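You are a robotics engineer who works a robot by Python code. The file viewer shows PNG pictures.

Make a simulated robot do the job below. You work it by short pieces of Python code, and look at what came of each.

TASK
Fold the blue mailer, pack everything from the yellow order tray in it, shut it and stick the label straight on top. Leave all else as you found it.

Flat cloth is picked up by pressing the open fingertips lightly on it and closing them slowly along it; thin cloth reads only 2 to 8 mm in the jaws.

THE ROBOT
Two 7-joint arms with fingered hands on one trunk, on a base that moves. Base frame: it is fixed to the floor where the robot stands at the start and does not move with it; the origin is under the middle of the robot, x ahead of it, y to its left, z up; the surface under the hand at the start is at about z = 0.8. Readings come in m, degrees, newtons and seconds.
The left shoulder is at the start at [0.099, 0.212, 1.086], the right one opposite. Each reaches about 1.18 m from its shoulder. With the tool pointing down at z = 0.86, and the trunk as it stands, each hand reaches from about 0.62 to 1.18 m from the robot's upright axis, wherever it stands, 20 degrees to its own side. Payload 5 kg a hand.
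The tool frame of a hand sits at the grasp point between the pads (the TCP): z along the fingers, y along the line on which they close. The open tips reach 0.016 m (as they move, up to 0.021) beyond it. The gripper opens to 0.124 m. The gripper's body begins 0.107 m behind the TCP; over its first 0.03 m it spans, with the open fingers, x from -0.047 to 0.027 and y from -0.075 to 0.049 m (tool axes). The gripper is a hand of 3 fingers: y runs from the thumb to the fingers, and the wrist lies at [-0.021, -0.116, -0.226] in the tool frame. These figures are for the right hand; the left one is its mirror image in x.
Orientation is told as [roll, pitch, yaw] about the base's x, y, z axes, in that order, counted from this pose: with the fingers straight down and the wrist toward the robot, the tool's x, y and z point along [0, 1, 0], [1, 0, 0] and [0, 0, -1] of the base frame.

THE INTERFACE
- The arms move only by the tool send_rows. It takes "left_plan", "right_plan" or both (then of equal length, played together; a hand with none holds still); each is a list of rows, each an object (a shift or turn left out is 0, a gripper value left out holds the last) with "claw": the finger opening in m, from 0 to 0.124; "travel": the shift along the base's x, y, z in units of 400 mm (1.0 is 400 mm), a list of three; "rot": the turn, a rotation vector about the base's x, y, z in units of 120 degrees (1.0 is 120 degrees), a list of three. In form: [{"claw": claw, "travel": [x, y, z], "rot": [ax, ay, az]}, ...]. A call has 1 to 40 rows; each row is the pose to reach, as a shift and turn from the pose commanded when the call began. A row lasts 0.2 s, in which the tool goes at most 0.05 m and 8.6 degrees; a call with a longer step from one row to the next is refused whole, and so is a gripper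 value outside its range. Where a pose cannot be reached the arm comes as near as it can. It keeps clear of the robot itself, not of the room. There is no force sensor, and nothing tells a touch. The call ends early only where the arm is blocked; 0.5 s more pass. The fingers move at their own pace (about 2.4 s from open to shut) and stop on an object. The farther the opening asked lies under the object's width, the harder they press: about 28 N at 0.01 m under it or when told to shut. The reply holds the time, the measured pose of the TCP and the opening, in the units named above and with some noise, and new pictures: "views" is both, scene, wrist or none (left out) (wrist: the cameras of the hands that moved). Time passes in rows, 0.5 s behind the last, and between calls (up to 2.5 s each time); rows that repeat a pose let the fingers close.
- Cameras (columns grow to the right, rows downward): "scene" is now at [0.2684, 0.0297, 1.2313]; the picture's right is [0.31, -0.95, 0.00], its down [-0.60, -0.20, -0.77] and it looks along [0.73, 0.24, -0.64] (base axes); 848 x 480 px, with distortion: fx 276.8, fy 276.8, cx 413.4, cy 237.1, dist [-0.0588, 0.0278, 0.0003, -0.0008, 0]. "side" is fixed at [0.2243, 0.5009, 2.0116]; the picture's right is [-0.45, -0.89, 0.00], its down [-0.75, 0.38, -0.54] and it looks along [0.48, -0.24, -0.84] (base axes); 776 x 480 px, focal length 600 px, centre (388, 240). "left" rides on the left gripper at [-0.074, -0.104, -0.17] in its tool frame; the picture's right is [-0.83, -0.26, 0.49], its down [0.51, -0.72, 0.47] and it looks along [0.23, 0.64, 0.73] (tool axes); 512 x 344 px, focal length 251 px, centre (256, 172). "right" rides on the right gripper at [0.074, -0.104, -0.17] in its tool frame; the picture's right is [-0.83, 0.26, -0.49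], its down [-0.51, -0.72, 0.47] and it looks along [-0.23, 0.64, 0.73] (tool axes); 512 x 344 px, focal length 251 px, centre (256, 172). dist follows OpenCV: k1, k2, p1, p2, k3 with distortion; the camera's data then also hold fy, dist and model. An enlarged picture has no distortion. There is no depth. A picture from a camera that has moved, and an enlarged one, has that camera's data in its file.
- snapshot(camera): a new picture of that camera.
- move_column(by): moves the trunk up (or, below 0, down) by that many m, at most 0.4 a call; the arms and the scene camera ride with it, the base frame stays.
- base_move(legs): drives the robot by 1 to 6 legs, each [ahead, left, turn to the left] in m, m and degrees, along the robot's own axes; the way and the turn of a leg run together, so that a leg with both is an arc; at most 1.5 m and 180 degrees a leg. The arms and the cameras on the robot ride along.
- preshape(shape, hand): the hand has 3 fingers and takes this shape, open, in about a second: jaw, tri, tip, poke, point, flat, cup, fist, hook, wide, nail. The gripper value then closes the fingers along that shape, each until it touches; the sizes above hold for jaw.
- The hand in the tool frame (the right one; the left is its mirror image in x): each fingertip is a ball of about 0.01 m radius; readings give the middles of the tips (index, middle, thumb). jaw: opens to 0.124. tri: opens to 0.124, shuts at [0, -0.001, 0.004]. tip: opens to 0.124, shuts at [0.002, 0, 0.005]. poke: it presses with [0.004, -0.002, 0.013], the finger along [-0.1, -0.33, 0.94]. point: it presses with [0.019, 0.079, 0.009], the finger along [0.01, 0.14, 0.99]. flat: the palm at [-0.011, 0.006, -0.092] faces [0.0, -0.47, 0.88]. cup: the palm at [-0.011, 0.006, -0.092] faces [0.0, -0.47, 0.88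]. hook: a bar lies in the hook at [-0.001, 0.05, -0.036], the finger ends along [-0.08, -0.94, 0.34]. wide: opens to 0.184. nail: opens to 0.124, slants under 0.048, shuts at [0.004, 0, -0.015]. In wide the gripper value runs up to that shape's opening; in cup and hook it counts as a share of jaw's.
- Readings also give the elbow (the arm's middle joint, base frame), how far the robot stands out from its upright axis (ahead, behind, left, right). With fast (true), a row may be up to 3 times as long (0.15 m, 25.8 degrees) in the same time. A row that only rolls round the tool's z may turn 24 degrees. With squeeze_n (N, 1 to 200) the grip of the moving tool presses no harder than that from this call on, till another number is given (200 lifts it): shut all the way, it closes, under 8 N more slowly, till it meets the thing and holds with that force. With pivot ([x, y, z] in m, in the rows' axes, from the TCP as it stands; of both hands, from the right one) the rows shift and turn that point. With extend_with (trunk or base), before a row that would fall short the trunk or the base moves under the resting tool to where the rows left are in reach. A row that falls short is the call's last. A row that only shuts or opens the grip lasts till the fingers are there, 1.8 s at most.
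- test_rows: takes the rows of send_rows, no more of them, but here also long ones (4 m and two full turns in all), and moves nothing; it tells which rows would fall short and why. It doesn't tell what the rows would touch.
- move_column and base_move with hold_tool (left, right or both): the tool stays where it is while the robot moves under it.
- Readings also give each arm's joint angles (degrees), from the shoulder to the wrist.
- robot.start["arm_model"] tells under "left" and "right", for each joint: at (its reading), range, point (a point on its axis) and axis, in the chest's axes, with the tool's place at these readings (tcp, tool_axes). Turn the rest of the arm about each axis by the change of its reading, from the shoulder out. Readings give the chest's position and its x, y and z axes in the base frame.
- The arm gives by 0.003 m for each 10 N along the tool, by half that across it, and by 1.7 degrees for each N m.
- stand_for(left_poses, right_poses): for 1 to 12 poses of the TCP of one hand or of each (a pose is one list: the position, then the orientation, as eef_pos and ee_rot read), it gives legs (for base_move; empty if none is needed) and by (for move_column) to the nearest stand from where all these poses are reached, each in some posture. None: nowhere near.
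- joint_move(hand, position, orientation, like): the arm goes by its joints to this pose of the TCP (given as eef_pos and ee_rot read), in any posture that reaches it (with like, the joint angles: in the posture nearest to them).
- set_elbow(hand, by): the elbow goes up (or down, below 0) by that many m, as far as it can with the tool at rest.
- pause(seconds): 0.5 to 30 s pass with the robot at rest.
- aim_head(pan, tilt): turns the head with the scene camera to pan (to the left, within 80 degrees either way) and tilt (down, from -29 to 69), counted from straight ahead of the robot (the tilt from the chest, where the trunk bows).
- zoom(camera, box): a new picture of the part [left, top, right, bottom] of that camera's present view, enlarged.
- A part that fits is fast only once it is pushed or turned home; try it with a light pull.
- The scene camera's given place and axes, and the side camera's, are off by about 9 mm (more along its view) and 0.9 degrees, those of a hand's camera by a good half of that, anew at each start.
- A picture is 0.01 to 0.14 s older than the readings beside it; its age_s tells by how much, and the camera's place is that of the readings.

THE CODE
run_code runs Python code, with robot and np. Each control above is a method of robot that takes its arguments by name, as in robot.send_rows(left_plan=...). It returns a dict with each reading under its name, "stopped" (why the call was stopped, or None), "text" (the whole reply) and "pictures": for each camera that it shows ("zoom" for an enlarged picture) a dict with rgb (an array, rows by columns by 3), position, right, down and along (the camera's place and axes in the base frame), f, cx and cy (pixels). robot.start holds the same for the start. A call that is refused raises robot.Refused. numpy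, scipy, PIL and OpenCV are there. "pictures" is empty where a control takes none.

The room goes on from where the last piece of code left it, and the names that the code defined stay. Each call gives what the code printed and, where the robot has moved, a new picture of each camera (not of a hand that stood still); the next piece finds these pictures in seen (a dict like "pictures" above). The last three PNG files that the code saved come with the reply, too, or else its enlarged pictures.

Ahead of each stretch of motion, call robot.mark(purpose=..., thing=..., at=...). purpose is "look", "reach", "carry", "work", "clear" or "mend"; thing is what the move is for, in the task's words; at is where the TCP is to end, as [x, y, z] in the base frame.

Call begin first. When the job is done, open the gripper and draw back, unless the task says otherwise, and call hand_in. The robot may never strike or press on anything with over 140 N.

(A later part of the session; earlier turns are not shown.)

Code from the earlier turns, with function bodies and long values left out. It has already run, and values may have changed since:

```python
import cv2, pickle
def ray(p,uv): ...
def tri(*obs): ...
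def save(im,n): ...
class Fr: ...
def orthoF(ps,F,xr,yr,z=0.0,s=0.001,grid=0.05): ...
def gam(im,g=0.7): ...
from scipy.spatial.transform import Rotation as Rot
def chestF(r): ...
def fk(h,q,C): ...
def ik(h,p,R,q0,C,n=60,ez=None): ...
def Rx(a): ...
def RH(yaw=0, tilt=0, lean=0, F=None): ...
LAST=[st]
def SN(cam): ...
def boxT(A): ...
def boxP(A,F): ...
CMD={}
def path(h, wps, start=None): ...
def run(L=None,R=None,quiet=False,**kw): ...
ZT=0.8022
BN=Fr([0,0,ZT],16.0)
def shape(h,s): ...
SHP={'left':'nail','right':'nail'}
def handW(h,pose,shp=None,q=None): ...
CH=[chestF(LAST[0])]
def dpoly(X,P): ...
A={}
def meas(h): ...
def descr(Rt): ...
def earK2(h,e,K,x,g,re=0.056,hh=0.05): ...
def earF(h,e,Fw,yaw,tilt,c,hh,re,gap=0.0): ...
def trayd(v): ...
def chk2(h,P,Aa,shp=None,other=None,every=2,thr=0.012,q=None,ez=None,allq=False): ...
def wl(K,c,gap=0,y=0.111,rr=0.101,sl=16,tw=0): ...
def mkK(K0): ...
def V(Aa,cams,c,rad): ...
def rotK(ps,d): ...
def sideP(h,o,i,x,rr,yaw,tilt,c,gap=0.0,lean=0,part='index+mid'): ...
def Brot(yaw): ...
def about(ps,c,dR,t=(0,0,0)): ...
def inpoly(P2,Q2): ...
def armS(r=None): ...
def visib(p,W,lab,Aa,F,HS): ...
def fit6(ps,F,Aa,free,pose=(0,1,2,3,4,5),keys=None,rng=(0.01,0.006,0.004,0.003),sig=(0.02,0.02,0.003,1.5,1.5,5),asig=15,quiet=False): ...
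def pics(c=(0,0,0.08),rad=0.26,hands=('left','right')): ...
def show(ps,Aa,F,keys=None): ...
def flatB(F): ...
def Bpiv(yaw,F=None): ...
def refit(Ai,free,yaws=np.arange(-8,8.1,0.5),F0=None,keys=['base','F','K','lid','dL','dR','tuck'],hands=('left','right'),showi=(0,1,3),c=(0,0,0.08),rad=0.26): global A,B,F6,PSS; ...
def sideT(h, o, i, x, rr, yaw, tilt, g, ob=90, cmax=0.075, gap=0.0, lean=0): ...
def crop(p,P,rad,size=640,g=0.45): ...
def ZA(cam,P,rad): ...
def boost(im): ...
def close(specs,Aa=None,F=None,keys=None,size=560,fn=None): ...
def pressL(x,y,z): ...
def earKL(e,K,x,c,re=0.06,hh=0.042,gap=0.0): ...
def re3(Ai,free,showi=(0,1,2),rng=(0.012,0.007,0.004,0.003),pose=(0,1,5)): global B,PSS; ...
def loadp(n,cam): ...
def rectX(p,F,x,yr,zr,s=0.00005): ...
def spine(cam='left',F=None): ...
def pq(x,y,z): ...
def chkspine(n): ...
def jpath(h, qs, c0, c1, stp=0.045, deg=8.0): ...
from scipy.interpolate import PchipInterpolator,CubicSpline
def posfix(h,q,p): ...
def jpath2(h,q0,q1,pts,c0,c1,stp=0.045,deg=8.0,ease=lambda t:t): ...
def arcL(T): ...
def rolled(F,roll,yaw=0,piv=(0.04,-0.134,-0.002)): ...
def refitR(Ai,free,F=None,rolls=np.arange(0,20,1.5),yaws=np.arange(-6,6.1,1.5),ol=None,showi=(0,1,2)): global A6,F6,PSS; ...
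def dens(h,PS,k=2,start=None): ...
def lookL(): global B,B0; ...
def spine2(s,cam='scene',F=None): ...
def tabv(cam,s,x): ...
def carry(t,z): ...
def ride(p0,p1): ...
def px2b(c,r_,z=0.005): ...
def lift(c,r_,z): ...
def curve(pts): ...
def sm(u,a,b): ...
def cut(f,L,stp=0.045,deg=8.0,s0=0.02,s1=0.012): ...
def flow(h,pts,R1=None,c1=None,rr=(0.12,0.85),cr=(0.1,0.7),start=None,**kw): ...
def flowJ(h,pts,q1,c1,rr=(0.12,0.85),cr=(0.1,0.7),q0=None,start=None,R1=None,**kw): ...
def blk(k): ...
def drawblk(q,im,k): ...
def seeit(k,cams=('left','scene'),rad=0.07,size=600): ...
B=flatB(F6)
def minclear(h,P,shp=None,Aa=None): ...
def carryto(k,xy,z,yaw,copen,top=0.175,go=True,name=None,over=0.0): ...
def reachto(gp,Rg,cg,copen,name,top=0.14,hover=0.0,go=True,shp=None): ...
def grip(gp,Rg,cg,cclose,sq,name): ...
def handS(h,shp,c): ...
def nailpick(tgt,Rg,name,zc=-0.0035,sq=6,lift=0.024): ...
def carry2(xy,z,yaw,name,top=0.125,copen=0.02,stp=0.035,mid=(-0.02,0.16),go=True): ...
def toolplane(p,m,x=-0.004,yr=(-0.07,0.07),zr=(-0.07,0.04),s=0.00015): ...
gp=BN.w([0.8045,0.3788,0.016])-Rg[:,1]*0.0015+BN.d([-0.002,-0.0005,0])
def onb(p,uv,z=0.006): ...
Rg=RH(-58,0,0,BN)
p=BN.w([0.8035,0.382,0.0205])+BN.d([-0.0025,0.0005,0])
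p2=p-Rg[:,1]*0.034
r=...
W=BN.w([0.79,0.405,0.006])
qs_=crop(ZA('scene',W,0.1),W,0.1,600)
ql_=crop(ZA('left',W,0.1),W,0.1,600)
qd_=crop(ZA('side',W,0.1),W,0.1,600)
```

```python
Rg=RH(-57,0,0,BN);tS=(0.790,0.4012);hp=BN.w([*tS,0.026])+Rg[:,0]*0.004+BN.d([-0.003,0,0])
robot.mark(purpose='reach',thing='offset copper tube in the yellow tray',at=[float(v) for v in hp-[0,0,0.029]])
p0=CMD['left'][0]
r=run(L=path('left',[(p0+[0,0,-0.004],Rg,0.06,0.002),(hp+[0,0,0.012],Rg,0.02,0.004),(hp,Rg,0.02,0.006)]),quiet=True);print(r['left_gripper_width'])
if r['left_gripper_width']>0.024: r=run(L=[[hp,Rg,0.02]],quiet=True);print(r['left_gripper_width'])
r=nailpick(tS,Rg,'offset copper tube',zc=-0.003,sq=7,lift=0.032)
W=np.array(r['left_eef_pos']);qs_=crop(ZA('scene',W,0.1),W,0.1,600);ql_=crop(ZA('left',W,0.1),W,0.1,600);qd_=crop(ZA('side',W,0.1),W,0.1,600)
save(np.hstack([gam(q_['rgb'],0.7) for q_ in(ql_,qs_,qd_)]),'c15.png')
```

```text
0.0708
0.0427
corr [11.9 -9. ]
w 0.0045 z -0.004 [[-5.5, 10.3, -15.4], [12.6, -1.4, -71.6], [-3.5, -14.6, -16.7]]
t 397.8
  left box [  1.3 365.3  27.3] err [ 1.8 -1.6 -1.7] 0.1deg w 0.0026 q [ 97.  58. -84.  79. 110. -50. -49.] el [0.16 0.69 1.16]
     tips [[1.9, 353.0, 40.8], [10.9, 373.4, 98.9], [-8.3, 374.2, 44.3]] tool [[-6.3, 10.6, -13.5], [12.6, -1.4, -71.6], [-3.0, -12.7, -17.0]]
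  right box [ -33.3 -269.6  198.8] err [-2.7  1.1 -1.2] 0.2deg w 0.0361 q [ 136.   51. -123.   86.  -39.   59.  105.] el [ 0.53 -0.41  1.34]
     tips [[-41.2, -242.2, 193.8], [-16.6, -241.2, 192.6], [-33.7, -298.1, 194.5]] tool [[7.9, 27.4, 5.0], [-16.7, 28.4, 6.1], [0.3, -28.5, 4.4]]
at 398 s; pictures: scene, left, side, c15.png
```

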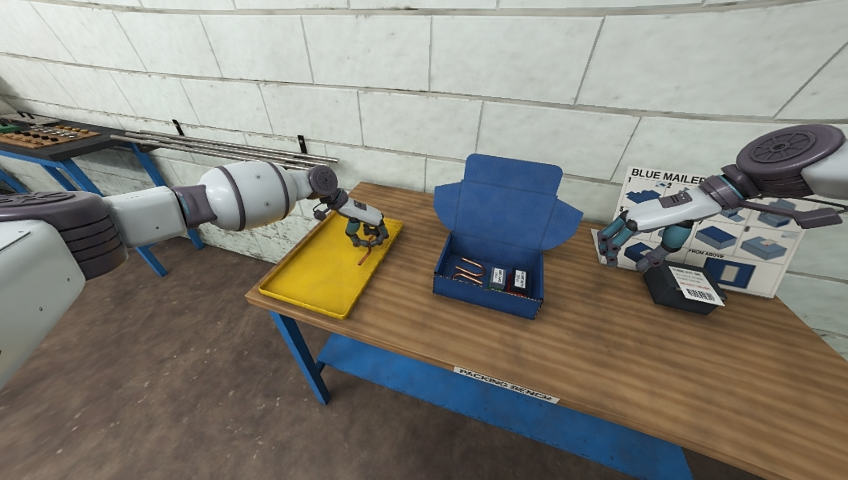

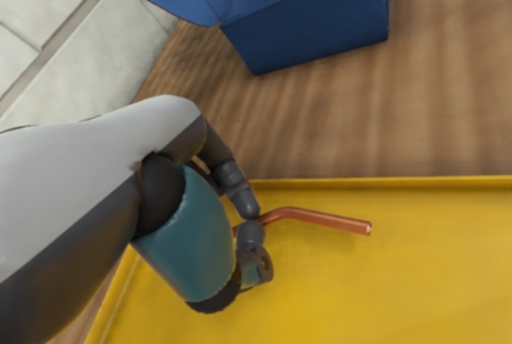

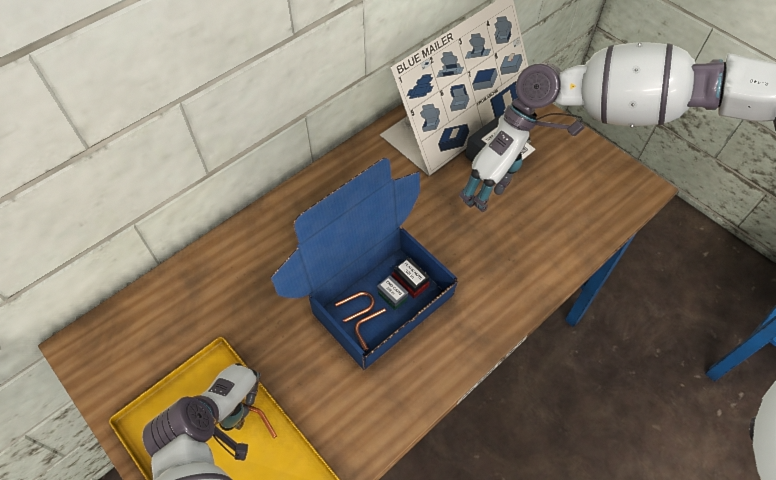

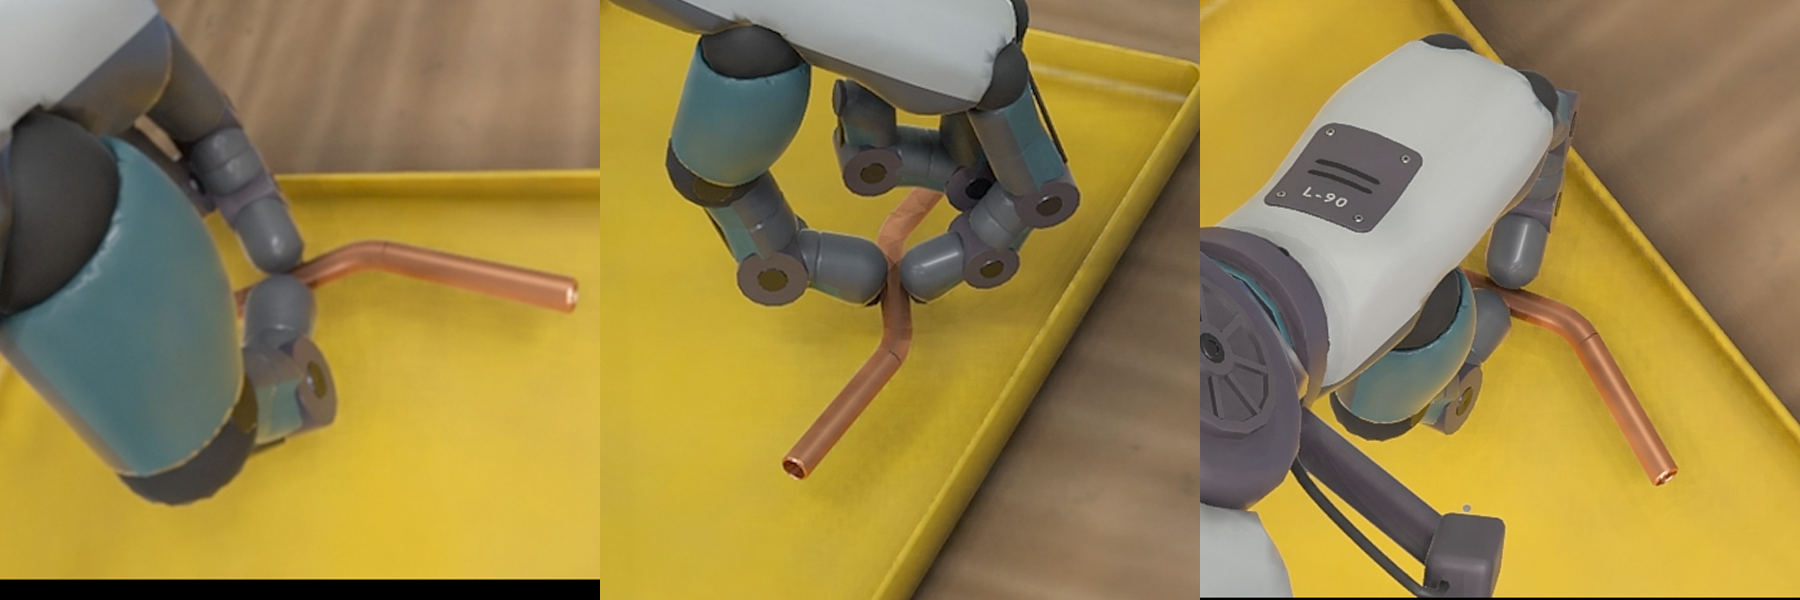

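```python
m=meas('left')
E,e=tri((qs_,(195,467)),(qd_,(465,477)),(ql_,(570,293)));Eb,e2=tri((qs_,(295,352)),(qd_,(387,337)),(ql_,(386,254)))
El=(E-m[0])@m[1];Ebl=(Eb-m[0])@m[1];print(np.round(El*1000,1),np.round(Ebl*1000,1),e,e2)
# model of the tube in the tool frame: symmetric about its middle
d=(Ebl-El)/np.linalg.norm(Ebl-El);nrm=np.cross([0,0,1.],d);nrm/=np.linalg.norm(nrm)
mid=El+d*0.0803+nrm*0.0143*(1 if (nrm@(np.array([-0.004,0,-0.009])-El))>0 else -1)
TS=np.array([El,Ebl,mid,2*mid-Ebl,2*mid-El]);print(np.round(TS*1000,1))
pb=ZA('side',B.w([0,0.04,0.01]),0.13)
im=orthoF(pb,B,(-0.1,0.1),(-0.14,0.14),z=0.008,s=0.0003,grid=0.02)
def drawS(im,xy,yaw,col):
    X=B.l(TS@RH(yaw,0,0,B).T+B.w([*xy,0.01]));uv=np.c_[(0.14-X[:,1])/0.0003,(0.1-X[:,0])/0.0003].astype(np.int32);cv2.polylines(im,[uv],False,col,3);print(np.round(X[:,:2]*1000).tolist())
drawS(im,(0.008,0.055),-33,(0,255,255));drawS(im,(0.012,0.058),-95,(255,0,255))
save(im,'c16.png')
```

```text
[-74.7 -40.6  -5.1] [-34.8  -5.5  -8.7] [0.0011011603927432308, 0.0009057352732970845, 0.0018539753004594847] [0.0003132800749829103, 0.0006491452735778963, 0.00038617467376154995]
[[-74.7 -40.6  -5.1]
 [-34.8  -5.5  -8.7]
 [ -5.1   1.5 -10.5]
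 [ 24.6   8.6 -12.4]
 [ 64.5  43.6 -16. ]]
[[-67.0, 14.0], [-16.0, 29.0], [6.0, 50.0], [29.0, 71.0], [80.0, 85.0]]
[[-59.0, 105.0], [-22.0, 67.0], [7.0, 57.0], [36.0, 47.0], [72.0, 9.0]]
at 398 s; pictures: c16.png
```

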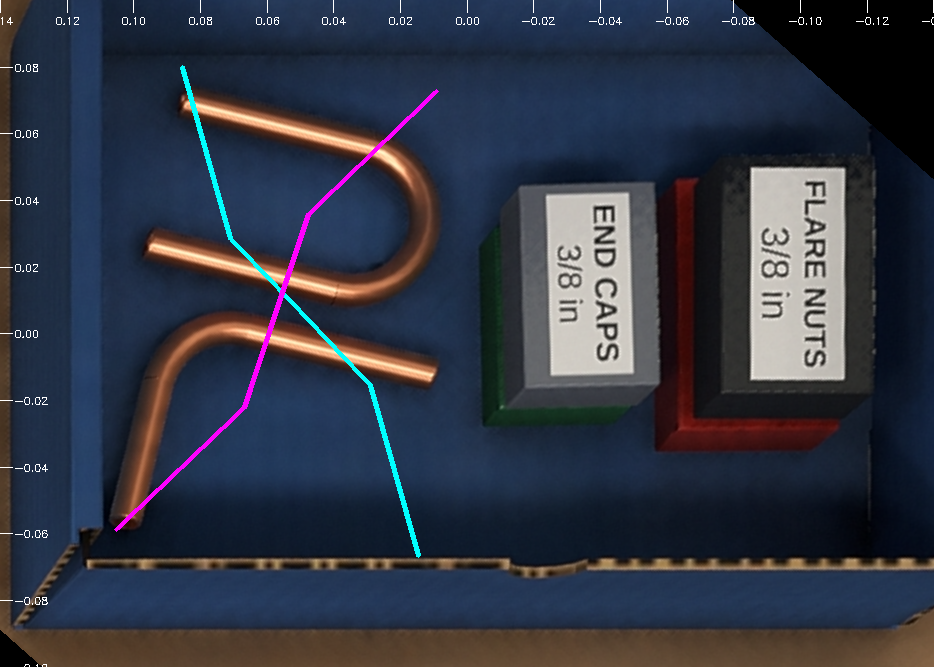

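```python
h='left';p0=CMD[h][0];pp=B.w([0.006,0.052,0.009]);Rp_=RH(-26,0,0,B)
P=flow(h,[np.r_[p0[:2],ZT+0.11],B.w([-0.025,0.22,0.13]),B.w([0.0,0.052,0.135]),pp+[0,0,0.06],pp],Rp_,None,rr=(0.1,0.55),s0=0.01,s1=0.006,stp=0.035)
BP=boxP(A,B);ts=np.vstack([np.linspace(TS[i],TS[i+1],6) for i in range(4)])
dm=min((dpoly(ts@p[1].T+p[0],Pn).min()-0.006,n,i) for i,p in enumerate(P) for n,Pn in BP.items() if n!='base');mc=minclear(h,P+[[pp,Rp_,0.019]]);print(dm,mc)
if dm[0]>0.005 and mc[0]>0.003:
    robot.mark(purpose='carry',thing='offset copper tube: into the mailer',at=[float(v) for v in pp]);r=run(L=P)
close([('left',(0.0,0.05,0.01),0.09),('side',(0,0.05,0.02),0.13)],None,B,size=600)
```

```text
(np.float64(0.008062410442441487), 'K', 16) (np.float64(0.023000680466146162), 'index2-K', 17)
t 401.6
  left box [ 7.7 53.3  8.3] err [ 1.7  1.3 -0.7] 0.2deg w 0.0026 q [ 99.  38. -93.  95.  50. -48.  44.] el [0.3  0.61 1.14]
     tips [[14.5, 42.9, 21.8], [12.1, 65.2, 79.9], [-5.0, 56.2, 25.3]] tool [[-6.3, 10.6, -13.5], [12.6, -1.4, -71.6], [-3.0, -12.7, -17.0]]
  right box [ -33.2 -269.4  198.8] err [-2.5  1.3 -1.2] 0.3deg w 0.0361 q [ 136.   51. -123.   86.  -39.   59.  105.] el [ 0.53 -0.41  1.34]
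     tips [[-41.1, -242.0, 193.7], [-16.5, -241.1, 192.5], [-33.6, -297.9, 194.5]] tool [[7.9, 27.4, 5.0], [-16.7, 28.4, 6.1], [0.3, -28.5, 4.4]]
v97.png
at 402 s; pictures: scene, left, side, v97.png
```

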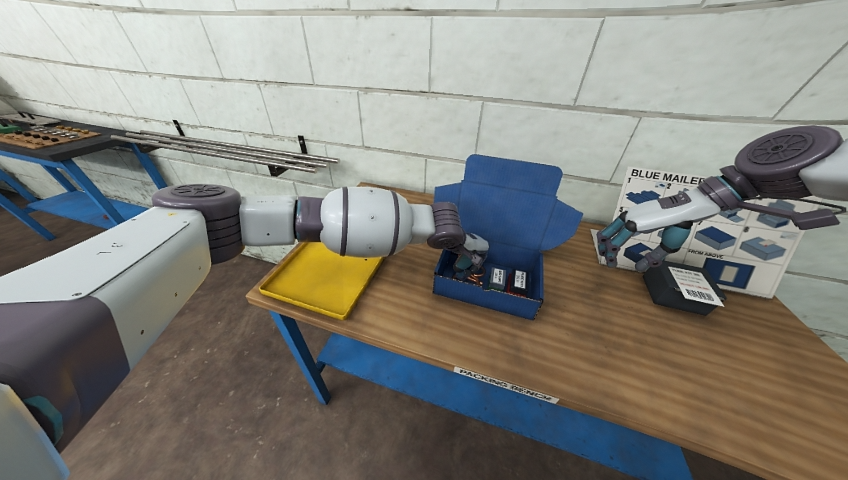

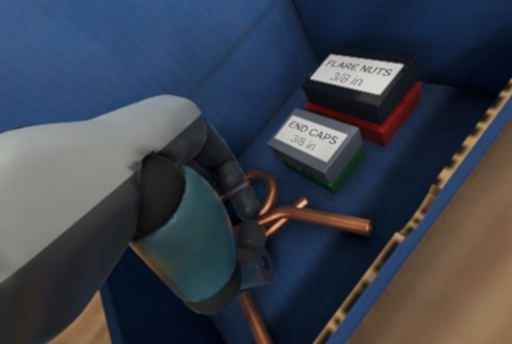

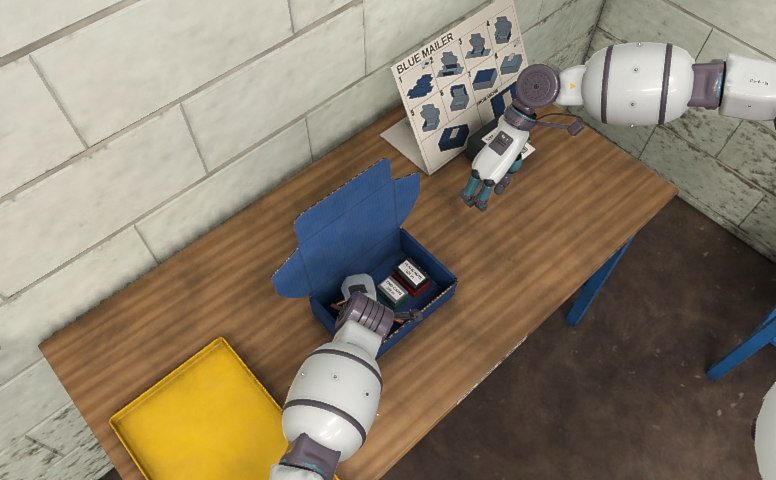

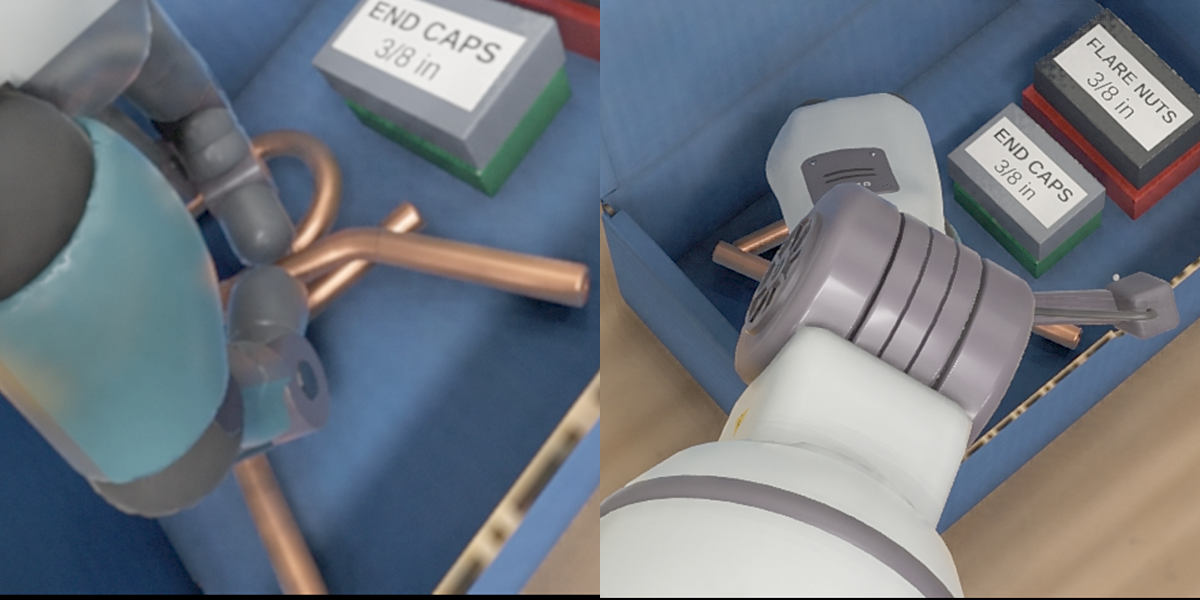

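```python
CH[0]=chestF(LAST[0])
ps=pics((0,0,0.15),0.27,());F6,A6=fit6(ps,B,A,['K','lid','F','tuck','dL','dR'],pose=(0,1,5),rng=(0.008,0.004));B=flatB(F6);A.update(A6)
def tuckpose(t,tilt,r_=0.058,y=0.0,c=0.0,Aa=None,yaw=0):
    Aa={**(Aa or A),'tuck':t};T=boxT(Aa)['tuck'];P=B.w(T[:3,:3]@np.array([0.3358+r_,y,-0.001])+T[:3,3]);R=RH(yaw,tilt,0,B)
    return [P-R@np.array([0,0,0.004]),R,c],Aa
TT=[(0,10),(10,22),(20,33),(30,42),(40,49),(55,57),(70,64),(85,70),(100,76),(110,80)]
SQ=[tuckpose(t,tl) for t,tl in TT]
q,er,_=ik('left',SQ[0][0][0],SQ[0][0][1],LAST[0]['left_joint angles'],CH[0])
oth=handW('right',meas('right'),'jaw',q=LAST[0]['right_joint angles'])
for p,a in SQ: print(np.round(B.l(p[0])*1000))
q=chk2('left',[p for p,a in SQ],[a for p,a in SQ],'jaw',other=oth,every=1,q=q,allq=True,thr=0.03)
```

```text
n [913, 844] bench [0.796  0.0246 0.    ] yaw 15.5 pitch 0.0 roll 0.0 K=83.6(0.5) lid=0.4(0.7) F=87.4(0.3) tuck=1.6(0.7) dL=1.1(0.9) dR=2.7(0.7)
[119.   0. 309.]
[108.   0. 309.]
[ 97.   0. 307.]
[ 87.  -0. 303.]
[ 78.  -0. 298.]
[ 66.  -0. 287.]
[ 58.  -0. 274.]
[ 53.   0. 260.]
[ 51.  -0. 244.]
[ 53.   0. 234.]
0 [116  26 -82  88  48 -75  64] el1.25  thumb-tuck:-2 index-tuck:-0 mid-tuck:-0 index2-tuck:3 mid2-tuck:3 thumb2-tuck:9
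1 [114  30 -84  97  33 -73  73] el1.24  thumb-tuck:-2 mid-tuck:-0 index-tuck:-0 index2-tuck:3 mid2-tuck:3 thumb2-tuck:10
2 [110  32 -85 104  18 -73  80] el1.21  thumb-tuck:-3 index-tuck:-0 mid-tuck:-0 index2-tuck:3 mid2-tuck:3 thumb2-tuck:10
3 [106  33 -85 108   4 -74  84] el1.18  thumb-tuck:-2 mid-tuck:-0 index-tuck:-0 index2-tuck:3 mid2-tuck:3 thumb2-tuck:10
4 [102  33 -84 110  -7 -75  87] el1.15  thumb-tuck:-2 index-tuck:-0 mid-tuck:-0 mid2-tuck:4 index2-tuck:4 thumb2-tuck:9
5 [ 97  34 -84 111 -21 -75  90] el1.11  thumb-tuck:-2 index-tuck:-0 mid-tuck:-0 index2-tuck:6 mid2-tuck:6 thumb2-tuck:7
6 [ 91  34 -83 111 -33 -75  92] el1.08  thumb-tuck:-2 index-tuck:0 mid-tuck:0 thumb2-tuck:4 index2-tuck:8 mid2-tuck:8
7 [ 86  33 -81 109 -44 -74  95] el1.04  thumb-tuck:-2 mid-tuck:-0 index-tuck:-0 thumb2-tuck:2 mid2-tuck:11 index2-tuck:11
8 [ 81  32 -80 106 -55 -72  99] el1.01  thumb-tuck:-4 mid-tuck:-1 index-tuck:-1 thumb2-tuck:0 mid2-tuck:13 index2-tuck:13
9 [ 78  31 -78 103 -63 -71 102] el0.99  thumb-tuck:-6 index-tuck:-1 mid-tuck:-1 thumb2-tuck:-1 index2-tuck:14 mid2-tuck:14
at 402 s; pictures: 1760_zoom.png, 1762_zoom.png
```

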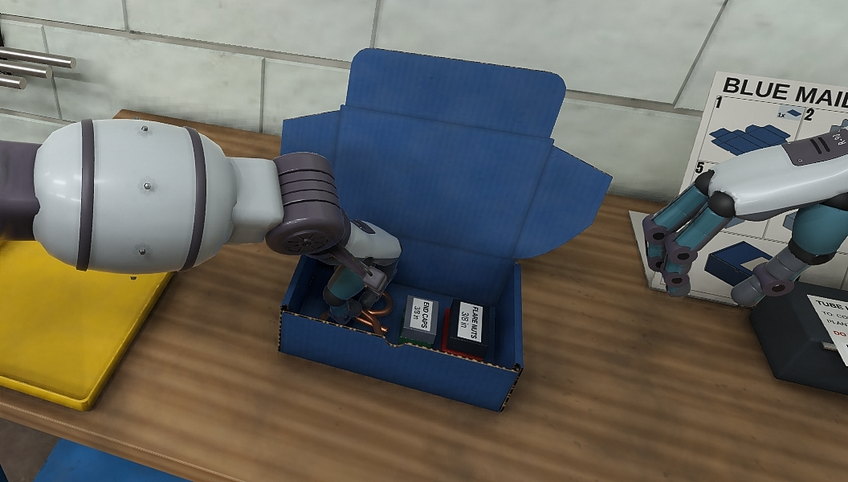

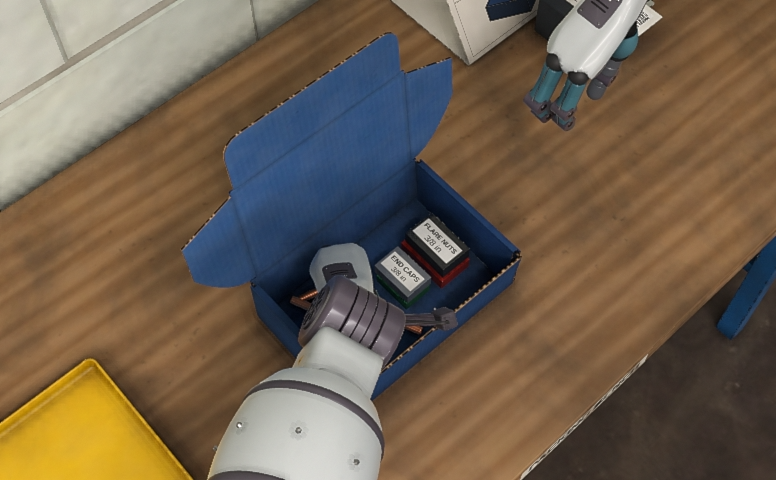

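```python
def dustpose(h,lid,d,lam,tau,lead=0,c=0.0,l_=0.125,s_=0.05,Aa=None):
    s=1 if h=='left' else -1;n='dL' if s>0 else 'dR';Aa={**(Aa or A),'lid':lid,'dL':d,'dR':d};T=boxT(Aa)[n];Rf=B.R@T[:3,:3]
    P=B.w(T[:3,:3]@np.array([0.1663+l_,s*(0.1217+s_),-0.001])+T[:3,3]);lh,sh,nh=Rf[:,0],s*Rf[:,1],Rf[:,2]
    z=-(np.cos(np.radians(lam))*lh+np.sin(np.radians(lam))*sh);y=nh;x=np.cross(y,z);R=np.c_[x,y,z]
    R=R@Rx(-tau)
    R=Rot.from_rotvec(lh*s*np.radians(lead)).as_matrix()@R
    return [P-R@np.array([0,0,0.004]),R,c],Aa
A50={**A,'tuck':55,'dL':0,'dR':0}
p,a=dustpose('left',0,90,0,20,Aa=A50);print('wrist check (tau>0 should go outward)',np.round(B.l(p[0]+p[1]@np.array([0.021,-0.116,-0.226])),3))
DD=[(0,0,20,-20,10),(0,20,20,-14,5),(0,40,20,-6,3),(0,60,20,4,2),(0,80,20,15,0),(0,97,20,25,0),(20,97,20,25,0),(40,97,20,25,0),(52,97,20,25,0),(58,97,20,25,0)]
for h,seeds in(('left',([100,30,-85,60,130,-90,-110],[100,30,-85,60,-50,90,70])),('right',([136,51,-123,86,-39,59,105],))):
    SQ=[dustpose(h,*d_,Aa=A50) for d_ in DD]
    for seed in seeds:
        q,er,_=ik(h,SQ[0][0][0],SQ[0][0][1],seed,CH[0],n=100);print(h,'wrist',np.round(BN.l(fk(h,q,CH[0])[2][5]),3),er)
        q=chk2(h,[p for p,a in SQ],[a for p,a in SQ],'jaw',every=1,q=q,allq=True,thr=0.02)
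```

```text
wrist check (tau>0 should go outward) [0.1   0.309 0.381]
left wrist [0.953 0.266 0.446] 4.939209013668527e-16
0 [ 114   24  -85   45  114 -102 -148] el1.24  mid-dL:-6 thumb-dL:-4 index-dL:-2 thumb2-dL:-0 mid2-dL:9 index2-dL:13
1 [ 113   26  -83   49  117  -99 -132] el1.23  mid-dL:-4 index-dL:-2 thumb-dL:-1 thumb2-dL:1 mid2-dL:9 index2-dL:11
2 [ 110   29  -79   54  120  -94 -115] el1.21  mid-dL:-3 index-dL:-2 thumb-dL:-0 thumb2-dL:4 mid2-dL:8 index2-dL:9 mid2-tuck:16
3 [105  33 -72  61 121 -86 -98] el1.18  mid-dL:-3 index-dL:-2 thumb-dL:-0 mid2-tuck:2 mid2-dL:5 index2-dL:6 thumb2-dL:7
4 [ 98  37 -63  69 120 -74 -83] el1.14  mid2-tuck:-6 index-dL:-2 mid-dL:-2 thumb-dL:-0 index2-dL:2 mid2-dL:2 thumb2-dL:11
5 [ 90  41 -56  80 116 -59 -71] el1.10  mid2-tuck:-9 index-dL:-3 mid-dL:-3 index2-dL:-1 mid2-dL:-1 thumb-dL:-1 palm-tuck:12
6 [ 77  48 -50  97 109 -45 -82] el1.06  mid2-tuck:-9 mid-dL:-3 index-dL:-3 index2-dL:-1 mid2-dL:-1 thumb-dL:-1 palm-tuck:12
7 [  61   50  -41  106  107  -33 -103] el1.00  mid2-tuck:-9 index-dL:-3 mid-dL:-3 index2-dL:-1 mid2-dL:-1 thumb-dL:-1 palm-tuck:12
8 [  48   45  -30  107  108  -32 -122] el0.94  mid2-tuck:-9 index-dL:-3 mid-dL:-3 index2-dL:-1 mid2-dL:-1 thumb-dL:-1 palm-tuck:12
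9 [  41   38  -21  106  105  -37 -131] el0.89  mid2-tuck:-9 index-dL:-3 mid-dL:-3 index2-dL:-1 mid2-dL:-1 thumb-dL:-1 palm-tuck:12 TRAY-cam:23
left wrist [0.953 0.266 0.446] 6.82284635493346e-16
0 [ 120   23 -102   45  -52   97   29] el1.28  mid-dL:-6 thumb-dL:-4 index-dL:-2 thumb2-dL:-0 mid2-dL:9 index2-dL:13
1 [ 120   26 -100   49  -49   94   44] el1.27  mid-dL:-4 index-dL:-2 thumb-dL:-1 thumb2-dL:1 mid2-dL:9 index2-dL:11
2 [119  30 -98  54 -46  88  61] el1.26  mid-dL:-3 index-dL:-2 thumb-dL:-0 thumb2-dL:4 mid2-dL:8 index2-dL:9 mid2-tuck:16
3 [116  34 -94  61 -43  79  76] el1.25  mid-dL:-3 index-dL:-2 thumb-dL:-0 mid2-tuck:2 mid2-dL:5 index2-dL:6 thumb2-dL:7
4 [112  40 -90  69 -40  65  88] el1.22  mid2-tuck:-6 index-dL:-2 mid-dL:-2 thumb-dL:-0 index2-dL:2 mid2-dL:2 thumb2-dL:11
5 [108  46 -87  80 -40  47  97] el1.20  mid2-tuck:-9 index-dL:-3 mid-dL:-3 index2-dL:-1 mid2-dL:-1 thumb-dL:-1 palm-tuck:12
6 [100  55 -83  97 -46  30  84] el1.17  mid2-tuck:-9 mid-dL:-3 index-dL:-3 index2-dL:-1 mid2-dL:-1 thumb-dL:-1 palm-tuck:12
7 [ 82  59 -70 106 -45  19  58] el1.10  mid2-tuck:-9 index-dL:-3 mid-dL:-3 index2-dL:-1 mid2-dL:-1 thumb-dL:-1 palm-tuck:12
8 [ 65  56 -56 107 -41  18  36] el1.04  mid2-tuck:-9 index-dL:-3 mid-dL:-3 index2-dL:-1 mid2-dL:-1 thumb-dL:-1 palm-tuck:12
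9 [ 57  54 -48 106 -40  20  26] el1.00  mid2-tuck:-9 index-dL:-3 mid-dL:-3 index2-dL:-1 mid2-dL:-1 thumb-dL:-1 palm-tuck:12 TRAY-cam:23
right wrist [ 0.949 -0.22   0.446] 5.1607398200053e-16
0 [ 120   24 -101   47  -52   95   32] el1.28  mid-dR:-6 thumb-dR:-4 index-dR:-2 thumb2-dR:-0 mid2-dR:9 index2-dR:13
1 [ 120   27 -100   52  -49   92   47] el1.27  mid-dR:-4 index-dR:-2 thumb-dR:-1 thumb2-dR:1 mid2-dR:9 index2-dR:11
2 [118  31 -97  56 -46  86  63] el1.26  mid-dR:-3 index-dR:-2 thumb-dR:-0 thumb2-dR:4 mid2-dR:8 index2-dR:9 mid2-tuck:16
3 [116  35 -93  63 -43  77  79] el1.25  mid-dR:-3 index-dR:-2 thumb-dR:-0 mid2-tuck:2 mid2-dR:5 index2-dR:6 thumb2-dR:7
4 [112  41 -89  72 -41  63  90] el1.22  mid2-tuck:-6 mid-dR:-2 index-dR:-2 thumb-dR:-0 index2-dR:2 mid2-dR:2 thumb2-dR:11
5 [108  46 -87  81 -42  45 100] el1.20  mid2-tuck:-9 index-dR:-3 mid-dR:-3 index2-dR:-1 mid2-dR:-1 thumb-dR:-1 palm-tuck:12
6 [101  55 -83  98 -48  28  87] el1.17  mid2-tuck:-9 index-dR:-3 mid-dR:-3 index2-dR:-1 mid2-dR:-1 thumb-dR:-1 palm-tuck:12
7 [ 83  59 -71 107 -49  16  62] el1.11  mid2-tuck:-9 index-dR:-3 mid-dR:-3 index2-dR:-1 mid2-dR:-1 thumb-dR:-1 palm-tuck:12
8 [ 65  56 -56 109 -46  15  41] el1.04  mid2-tuck:-9 index-dR:-3 mid-dR:-3 index2-dR:-1 mid2-dR:-1 thumb-dR:-1 palm-tuck:12
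9 [ 56  53 -47 108 -45  17  30] el0.99  mid2-tuck:-9 mid-dR:-3 index-dR:-3 index2-dR:-1 mid2-dR:-1 thumb-dR:-1 palm-tuck:12
at 402 s; pictures: none, as the robot has not moved
```

```python
A.update(tuck=0,dL=0,dR=0,K=84.5,lid=-0.5)
h='left';p0=CMD[h][0];st=[p0,CMD[h][1],0.019]
robot.mark(purpose='clear',thing='offset copper tube',at=[float(v) for v in p0]);run(L=[st],quiet=True,squeeze_n=16)
g0,_=tuckpose(0,8)
top=B.w([0.085,0.0,0.362])
P=flow(h,[B.w([0.004,0.05,0.12]),B.w([0.0,0.02,0.27]),B.w([0.03,0.0,0.36]),top],g0[1],0.019,rr=(0.2,0.85),s0=0.012,s1=0.03)
print(minclear(h,P),minclear(h,[[top,g0[1],c] for c in(0.04,0.06,0.08,0.1,0.124)],'jaw'))
robot.mark(purpose='reach',thing='tuck flap of the mailer',at=[float(v) for v in g0[0]])
r=run(L=P,quiet=True);shape('left','jaw');SHP['left']='jaw'
P2=flow(h,[g0[0]+[0,0,0.04]-B.d([0.006,0,0]),g0[0]],g0[1],0.03,cr=(0,0.8),s0=0.008,s1=0.008,stp=0.009)
print(len(P2),minclear(h,P2))
r=run(L=P2)
close([('left',(0.12,0,0.30),0.06),('side',(0.12,0,0.30),0.07),('side',(0,0.02,0.02),0.13)],A,B,keys=['tuck','lid'],size=560)
```

```text
(np.float64(0.02532720214598155), 'index2-K', 0) (np.float64(0.027550705379737483), 'index-tuck', 0)
left jaw None 0.1144 [[-7.6, 71.5, 4.1], [15.2, 67.8, 5.2], [-0.9, -70.9, 2.3]]
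8 (np.float64(0.011274130258477334), 'index-tuck', 5)
t 409.6
  left box [119.   -1.1 308.1] err [ 1.8 -1.1 -0.7] 0.2deg w 0.0299 q [118.  26. -85.  86.  52. -74.  64.] el [0.39 0.54 1.27]
     tips [[143.5, -10.1, 306.4], [144.1, 14.9, 306.3], [94.0, -1.1, 300.5]] tool [[-9.1, 24.0, 5.0], [15.9, 24.7, 5.2], [0.0, -25.8, 4.1]]
  right box [ -33.9 -269.5  198.7] err [-2.7  1.2 -1.3] 0.2deg w 0.0361 q [ 136.   51. -123.   86.  -39.   59.  105.] el [ 0.52 -0.42  1.34]
     tips [[-41.7, -242.1, 193.7], [-17.1, -241.2, 192.5], [-34.3, -298.0, 194.4]] tool [[7.9, 27.4, 5.0], [-16.7, 28.4, 6.1], [0.3, -28.5, 4.4]]
v98.png
at 410 s; pictures: scene, left, side, v98.png
```

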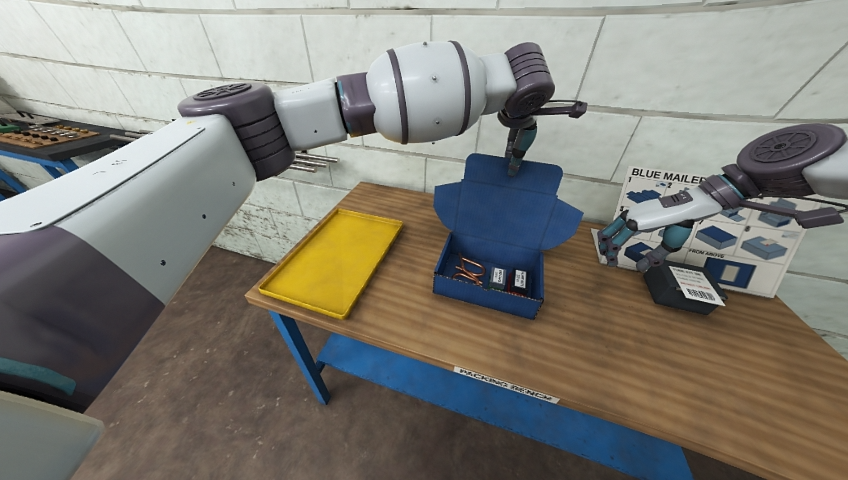

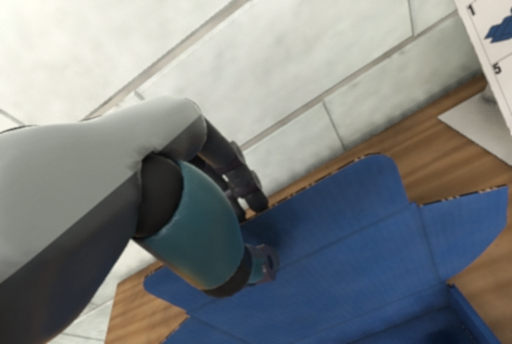

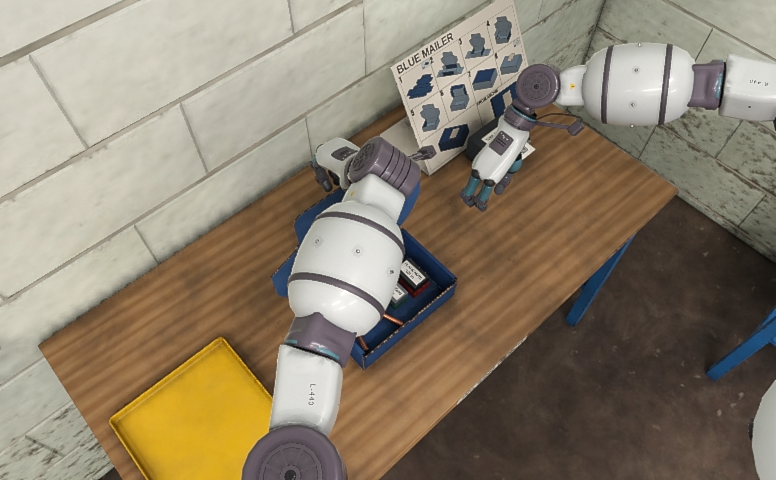

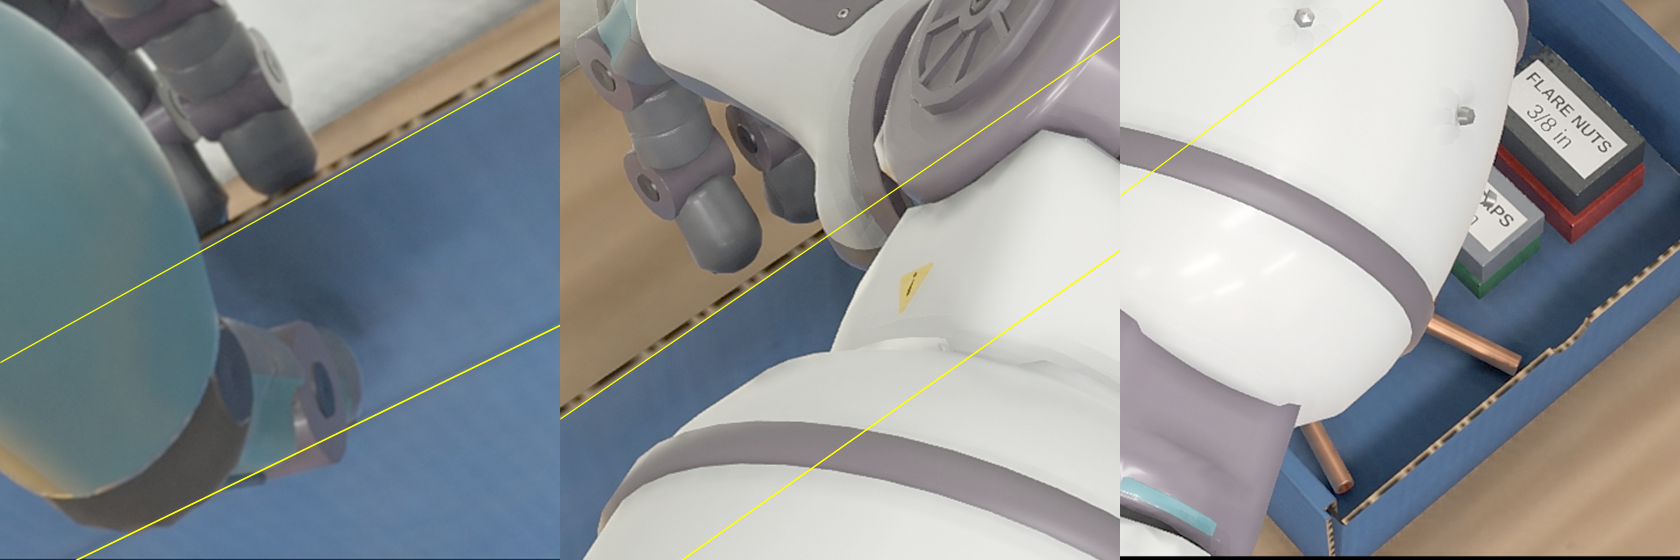

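```python
ftl=PchipInterpolator([t for t,_ in TT],[8]+[tl for _,tl in TT[1:]])
Lp=[[g0[0],g0[1],0.0]]+[tuckpose(t,float(ftl(t)))[0] for t in np.arange(5,45.1,5)]
robot.mark(purpose='work',thing='tuck flap of the mailer: pre-fold it',at=[float(v) for v in Lp[-1][0]])
r=run(L=Lp,squeeze_n=16)
ps=pics((0,0,0.17),0.25,('left','right'))
F6,A6=fit6(ps,B,{**A,'tuck':45},['K','lid','F','tuck','dL','dR'],rng=(0.014,0.008,0.004));show([ps[i] for i in(0,1,3)],A6,F6)
```

```text
t 413.3
  left box [ 71.   -0.5 298.3] err [-1.  -0.5  3.6] 0.2deg w 0.0 q [108.  34. -93. 111.  -9. -77.  94.] el [0.34 0.59 1.19]
     tips [[80.2, -6.7, 300.9], [79.3, 14.1, 302.0], [67.0, 0.2, 287.6]] tool [[-6.2, 7.7, 5.7], [14.6, 8.0, 4.2], [0.7, -10.9, 3.4]]
  right box [ -33.8 -269.2  199.6] err [-2.6  1.5 -0.4] 0.3deg w 0.0361 q [ 136.   51. -123.   86.  -39.   59.  105.] el [ 0.53 -0.42  1.34]
     tips [[-41.6, -241.8, 194.5], [-17.0, -240.9, 193.3], [-34.2, -297.7, 195.3]] tool [[7.9, 27.4, 5.0], [-16.7, 28.4, 6.1], [0.3, -28.5, 4.4]]
n [775, 492, 180, 600] bench [0.8001 0.0251 0.0006] yaw 15.2 pitch -1.3 roll -0.2 K=84.8(0.5) lid=2.4(0.8) F=88.5(0.2) tuck=33.4(0.4) dL=-0.4(0.6) dR=0.2(0.6)
v99.png
at 413 s; pictures: scene, left, side
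```

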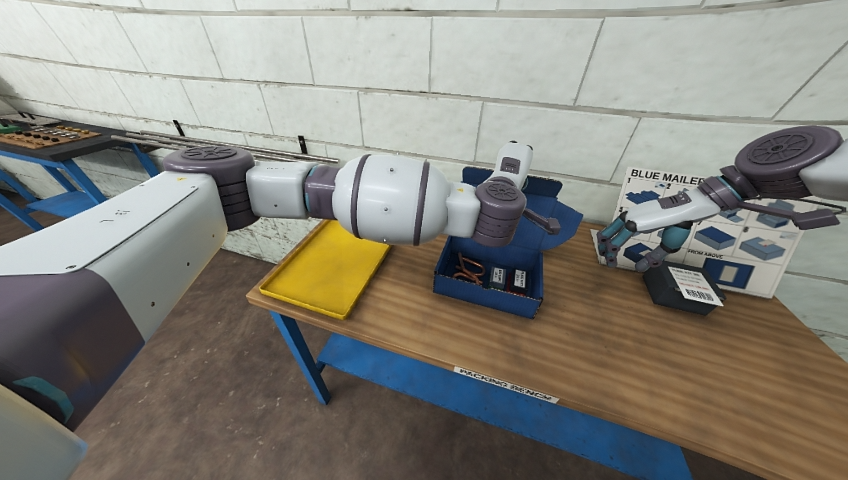

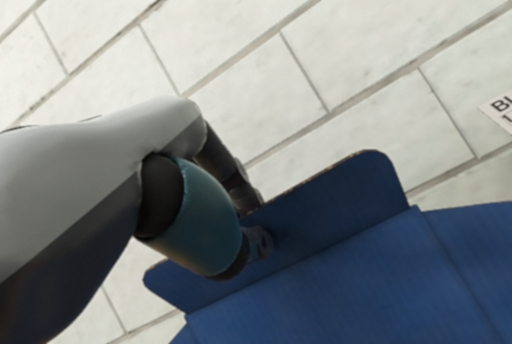

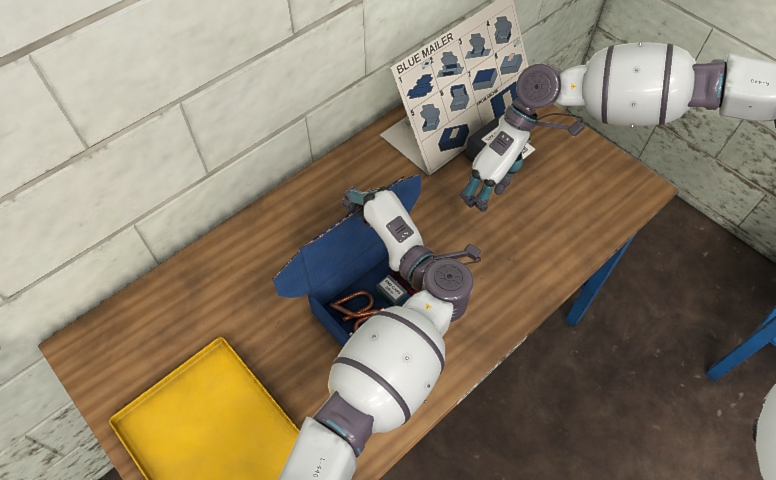

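```python
Lp=[tuckpose(t,float(ftl(t)))[0] for t in np.arange(52,110.1,7.25)]
robot.mark(purpose='work',thing='tuck flap of the mailer: pre-fold it',at=[float(v) for v in Lp[-1][0]])
r=run(L=Lp)
ps=pics((0,0,0.17),0.25,('left','right'))
F6,A6=fit6(ps,B,{**A,'tuck':103},['K','lid','F','tuck','dL','dR'],rng=(0.014,0.008,0.004));show([ps[i] for i in(0,1,3)],A6,F6)
```

```text
t 415.6
  left box [ 51.5  -0.5 238.8] err [ 0.  -0.5  4.9] 1.4deg w 0.0 q [  97.   31. -102.  102.  -52.  -86.  112.] el [0.34 0.56 1.1 ]
     tips [[58.8, -10.5, 243.6], [56.1, 16.1, 245.9], [53.4, -0.8, 225.9]] tool [[-10.0, 5.8, 6.5], [16.6, 7.8, 3.4], [-0.2, -12.5, 3.8]]
  right box [ -33.7 -269.4  199.8] err [-2.5  1.3 -0.2] 0.3deg w 0.0361 q [ 136.   51. -123.   86.  -39.   59.  105.] el [ 0.53 -0.42  1.34]
     tips [[-41.6, -242.0, 194.7], [-17.0, -241.1, 193.5], [-34.2, -297.9, 195.5]] tool [[7.9, 27.4, 5.0], [-16.7, 28.4, 6.1], [0.3, -28.5, 4.4]]
n [741, 916, 174, 560] bench [0.8003 0.025  0.001 ] yaw 15.2 pitch -1.2 roll -0.1 K=84.4(0.4) lid=0.5(0.6) F=88.4(0.2) tuck=108.1(0.4) dL=3.6(0.7) dR=2.0(0.6)
v100.png
at 416 s; pictures: scene, left, side
```

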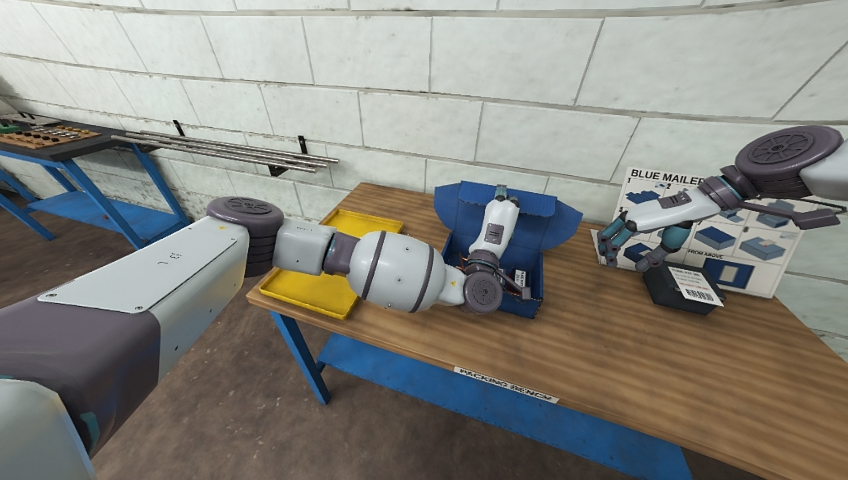

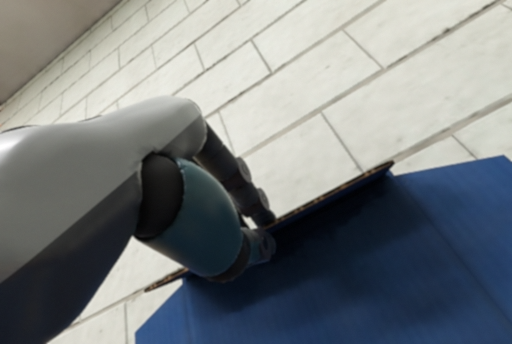

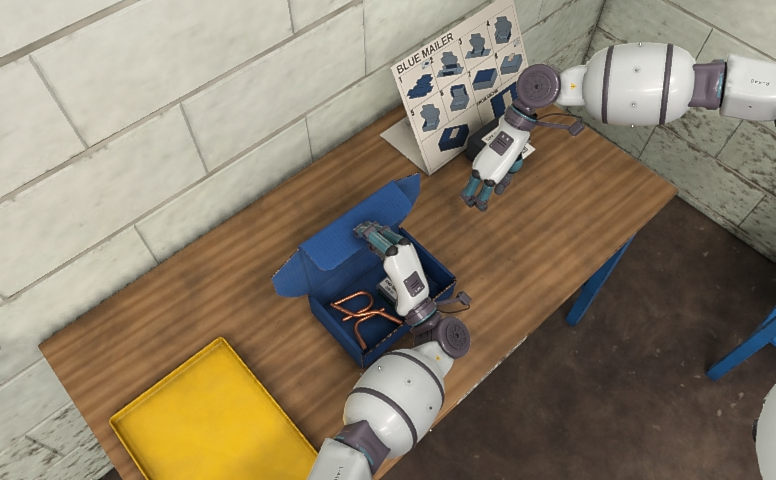

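```python
B=Fr(BN.w([0.798,0.025,0]),15.3);CH[0]=chestF(LAST[0])
A50={**A,'tuck':55,'dL':0,'dR':0}
LAM=27
def pre_d(h,back=0.055,c=0.036):
    g,_=dustpose(h,-0.5,0,LAM,-18,8,c=c,l_=0.122,s_=0.052,Aa=A50);return g,[g[0]-g[1][:,2]*back,g[1],c]
gL,pL=pre_d('left');gR,pR=pre_d('right')
qL,er,_=ik('left',pL[0],pL[1],[120,23,-102,45,-52,97,29],CH[0],n=100);print(np.round(qL),er,np.round(B.l(pL[0]),3))
qR,er,_=ik('right',pR[0],pR[1],[120,24,-101,47,-52,95,32],CH[0],n=100);print(np.round(qR),er)
p0=CMD['left'][0];stL=[p0,CMD['left'][1],0.036]
PL,QL=flowJ('left',[p0+B.d([-0.045,0,0.012]),B.w([-0.04,0.10,0.31]),B.w([0.03,0.24,0.36]),pL[0]-pL[1][:,2]*0.05,pL[0]],qL,0.036,rr=(0.07,0.93),R1=pL[1],start=stL,s0=0.02,s1=0.025)
oth=handW('right',meas('right'),'jaw',q=LAST[0]['right_joint angles'])
q=chk2('left',PL,A50,'jaw',other=oth,every=2,allq=True,thr=0.03);print(len(PL))
PR=flow('right',[B.w([0.03,-0.25,0.30]),pR[0]-pR[1][:,2]*0.04,pR[0]],pR[1],0.036,rr=(0.05,0.9),s1=0.025)
q=chk2('right',PR,A50,'jaw',every=2,allq=True,thr=0.03);print(len(PR))
# the card
pc=SN('side');pc2=SN('scene')
for a,b in(((393,67),(627,168)),((430,173),(598,262))):
    X,e=tri((pc,a),(pc2,b));print('card',np.round(BN.l(X),3),np.round(e,3))
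S=handW('right',gR,'jaw',q=qR);print({k:np.round(BN.l(v[:,:3]),2)[[0,-1]].tolist() for k,v in S.items() if k in('wrist','cam','fore')})
```

```text
[ 123.   27. -102.   47.  -45.   99.   24.] 6.958471473128846e-16 [0.09  0.196 0.252]
[ 123.   29. -101.   50.  -46.   97.   28.] 3.8512394091720524e-16
0 [ 90  34 -94 107 -56 -83 105] el1.06  index-tuck:21 mid-tuck:21
2 [ 89  44 -89 116 -58 -65  97] el1.08  
4 [ 90  52 -87 120 -57 -49  90] el1.11  
6 [ 94  58 -86 121 -56 -33  83] el1.15  
8 [ 98  63 -85 120 -54 -17  75] el1.18  
10 [106  66 -88 117 -53  -1  68] el1.21  
12 [109  66 -84 113 -57  19  65] el1.23  
14 [110  63 -80 105 -58  39  58] el1.23  
16 [113  58 -77  95 -58  60  51] el1.24  
18 [117  50 -79  80 -58  79  43] el1.26  
20 [122  38 -89  63 -53  94  33] el1.29  
22 [ 122   28 -100   47  -47  100   25] el1.29  thumb-dL:30
23
0 [ 127   51 -108   83  -46   66  107] el1.30  
2 [121  49 -95  77 -50  77  95] el1.28  
4 [120  46 -90  72 -50  85  81] el1.27  
6 [121  42 -91  67 -49  91  66] el1.28  
8 [123  37 -94  60 -48  95  50] el1.30  
10 [124  32 -98  53 -47  98  32] el1.30  
11 [ 122   29 -100   50  -47   97   28] el1.29  thumb-dR:30
12
card [ 1.141 -0.31   0.259] [0.004 0.004]
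card [ 0.993 -0.306  0.007] [0.005 0.005]
{'wrist': [[0.93, -0.22, 0.38], [0.96, -0.22, 0.45]], 'cam': [[0.93, -0.25, 0.37], [0.94, -0.32, 0.35]], 'fore': [[0.89, -0.28, 0.48], [0.51, -0.39, 0.49]]}
at 416 s; pictures: none, as the robot has not moved
```

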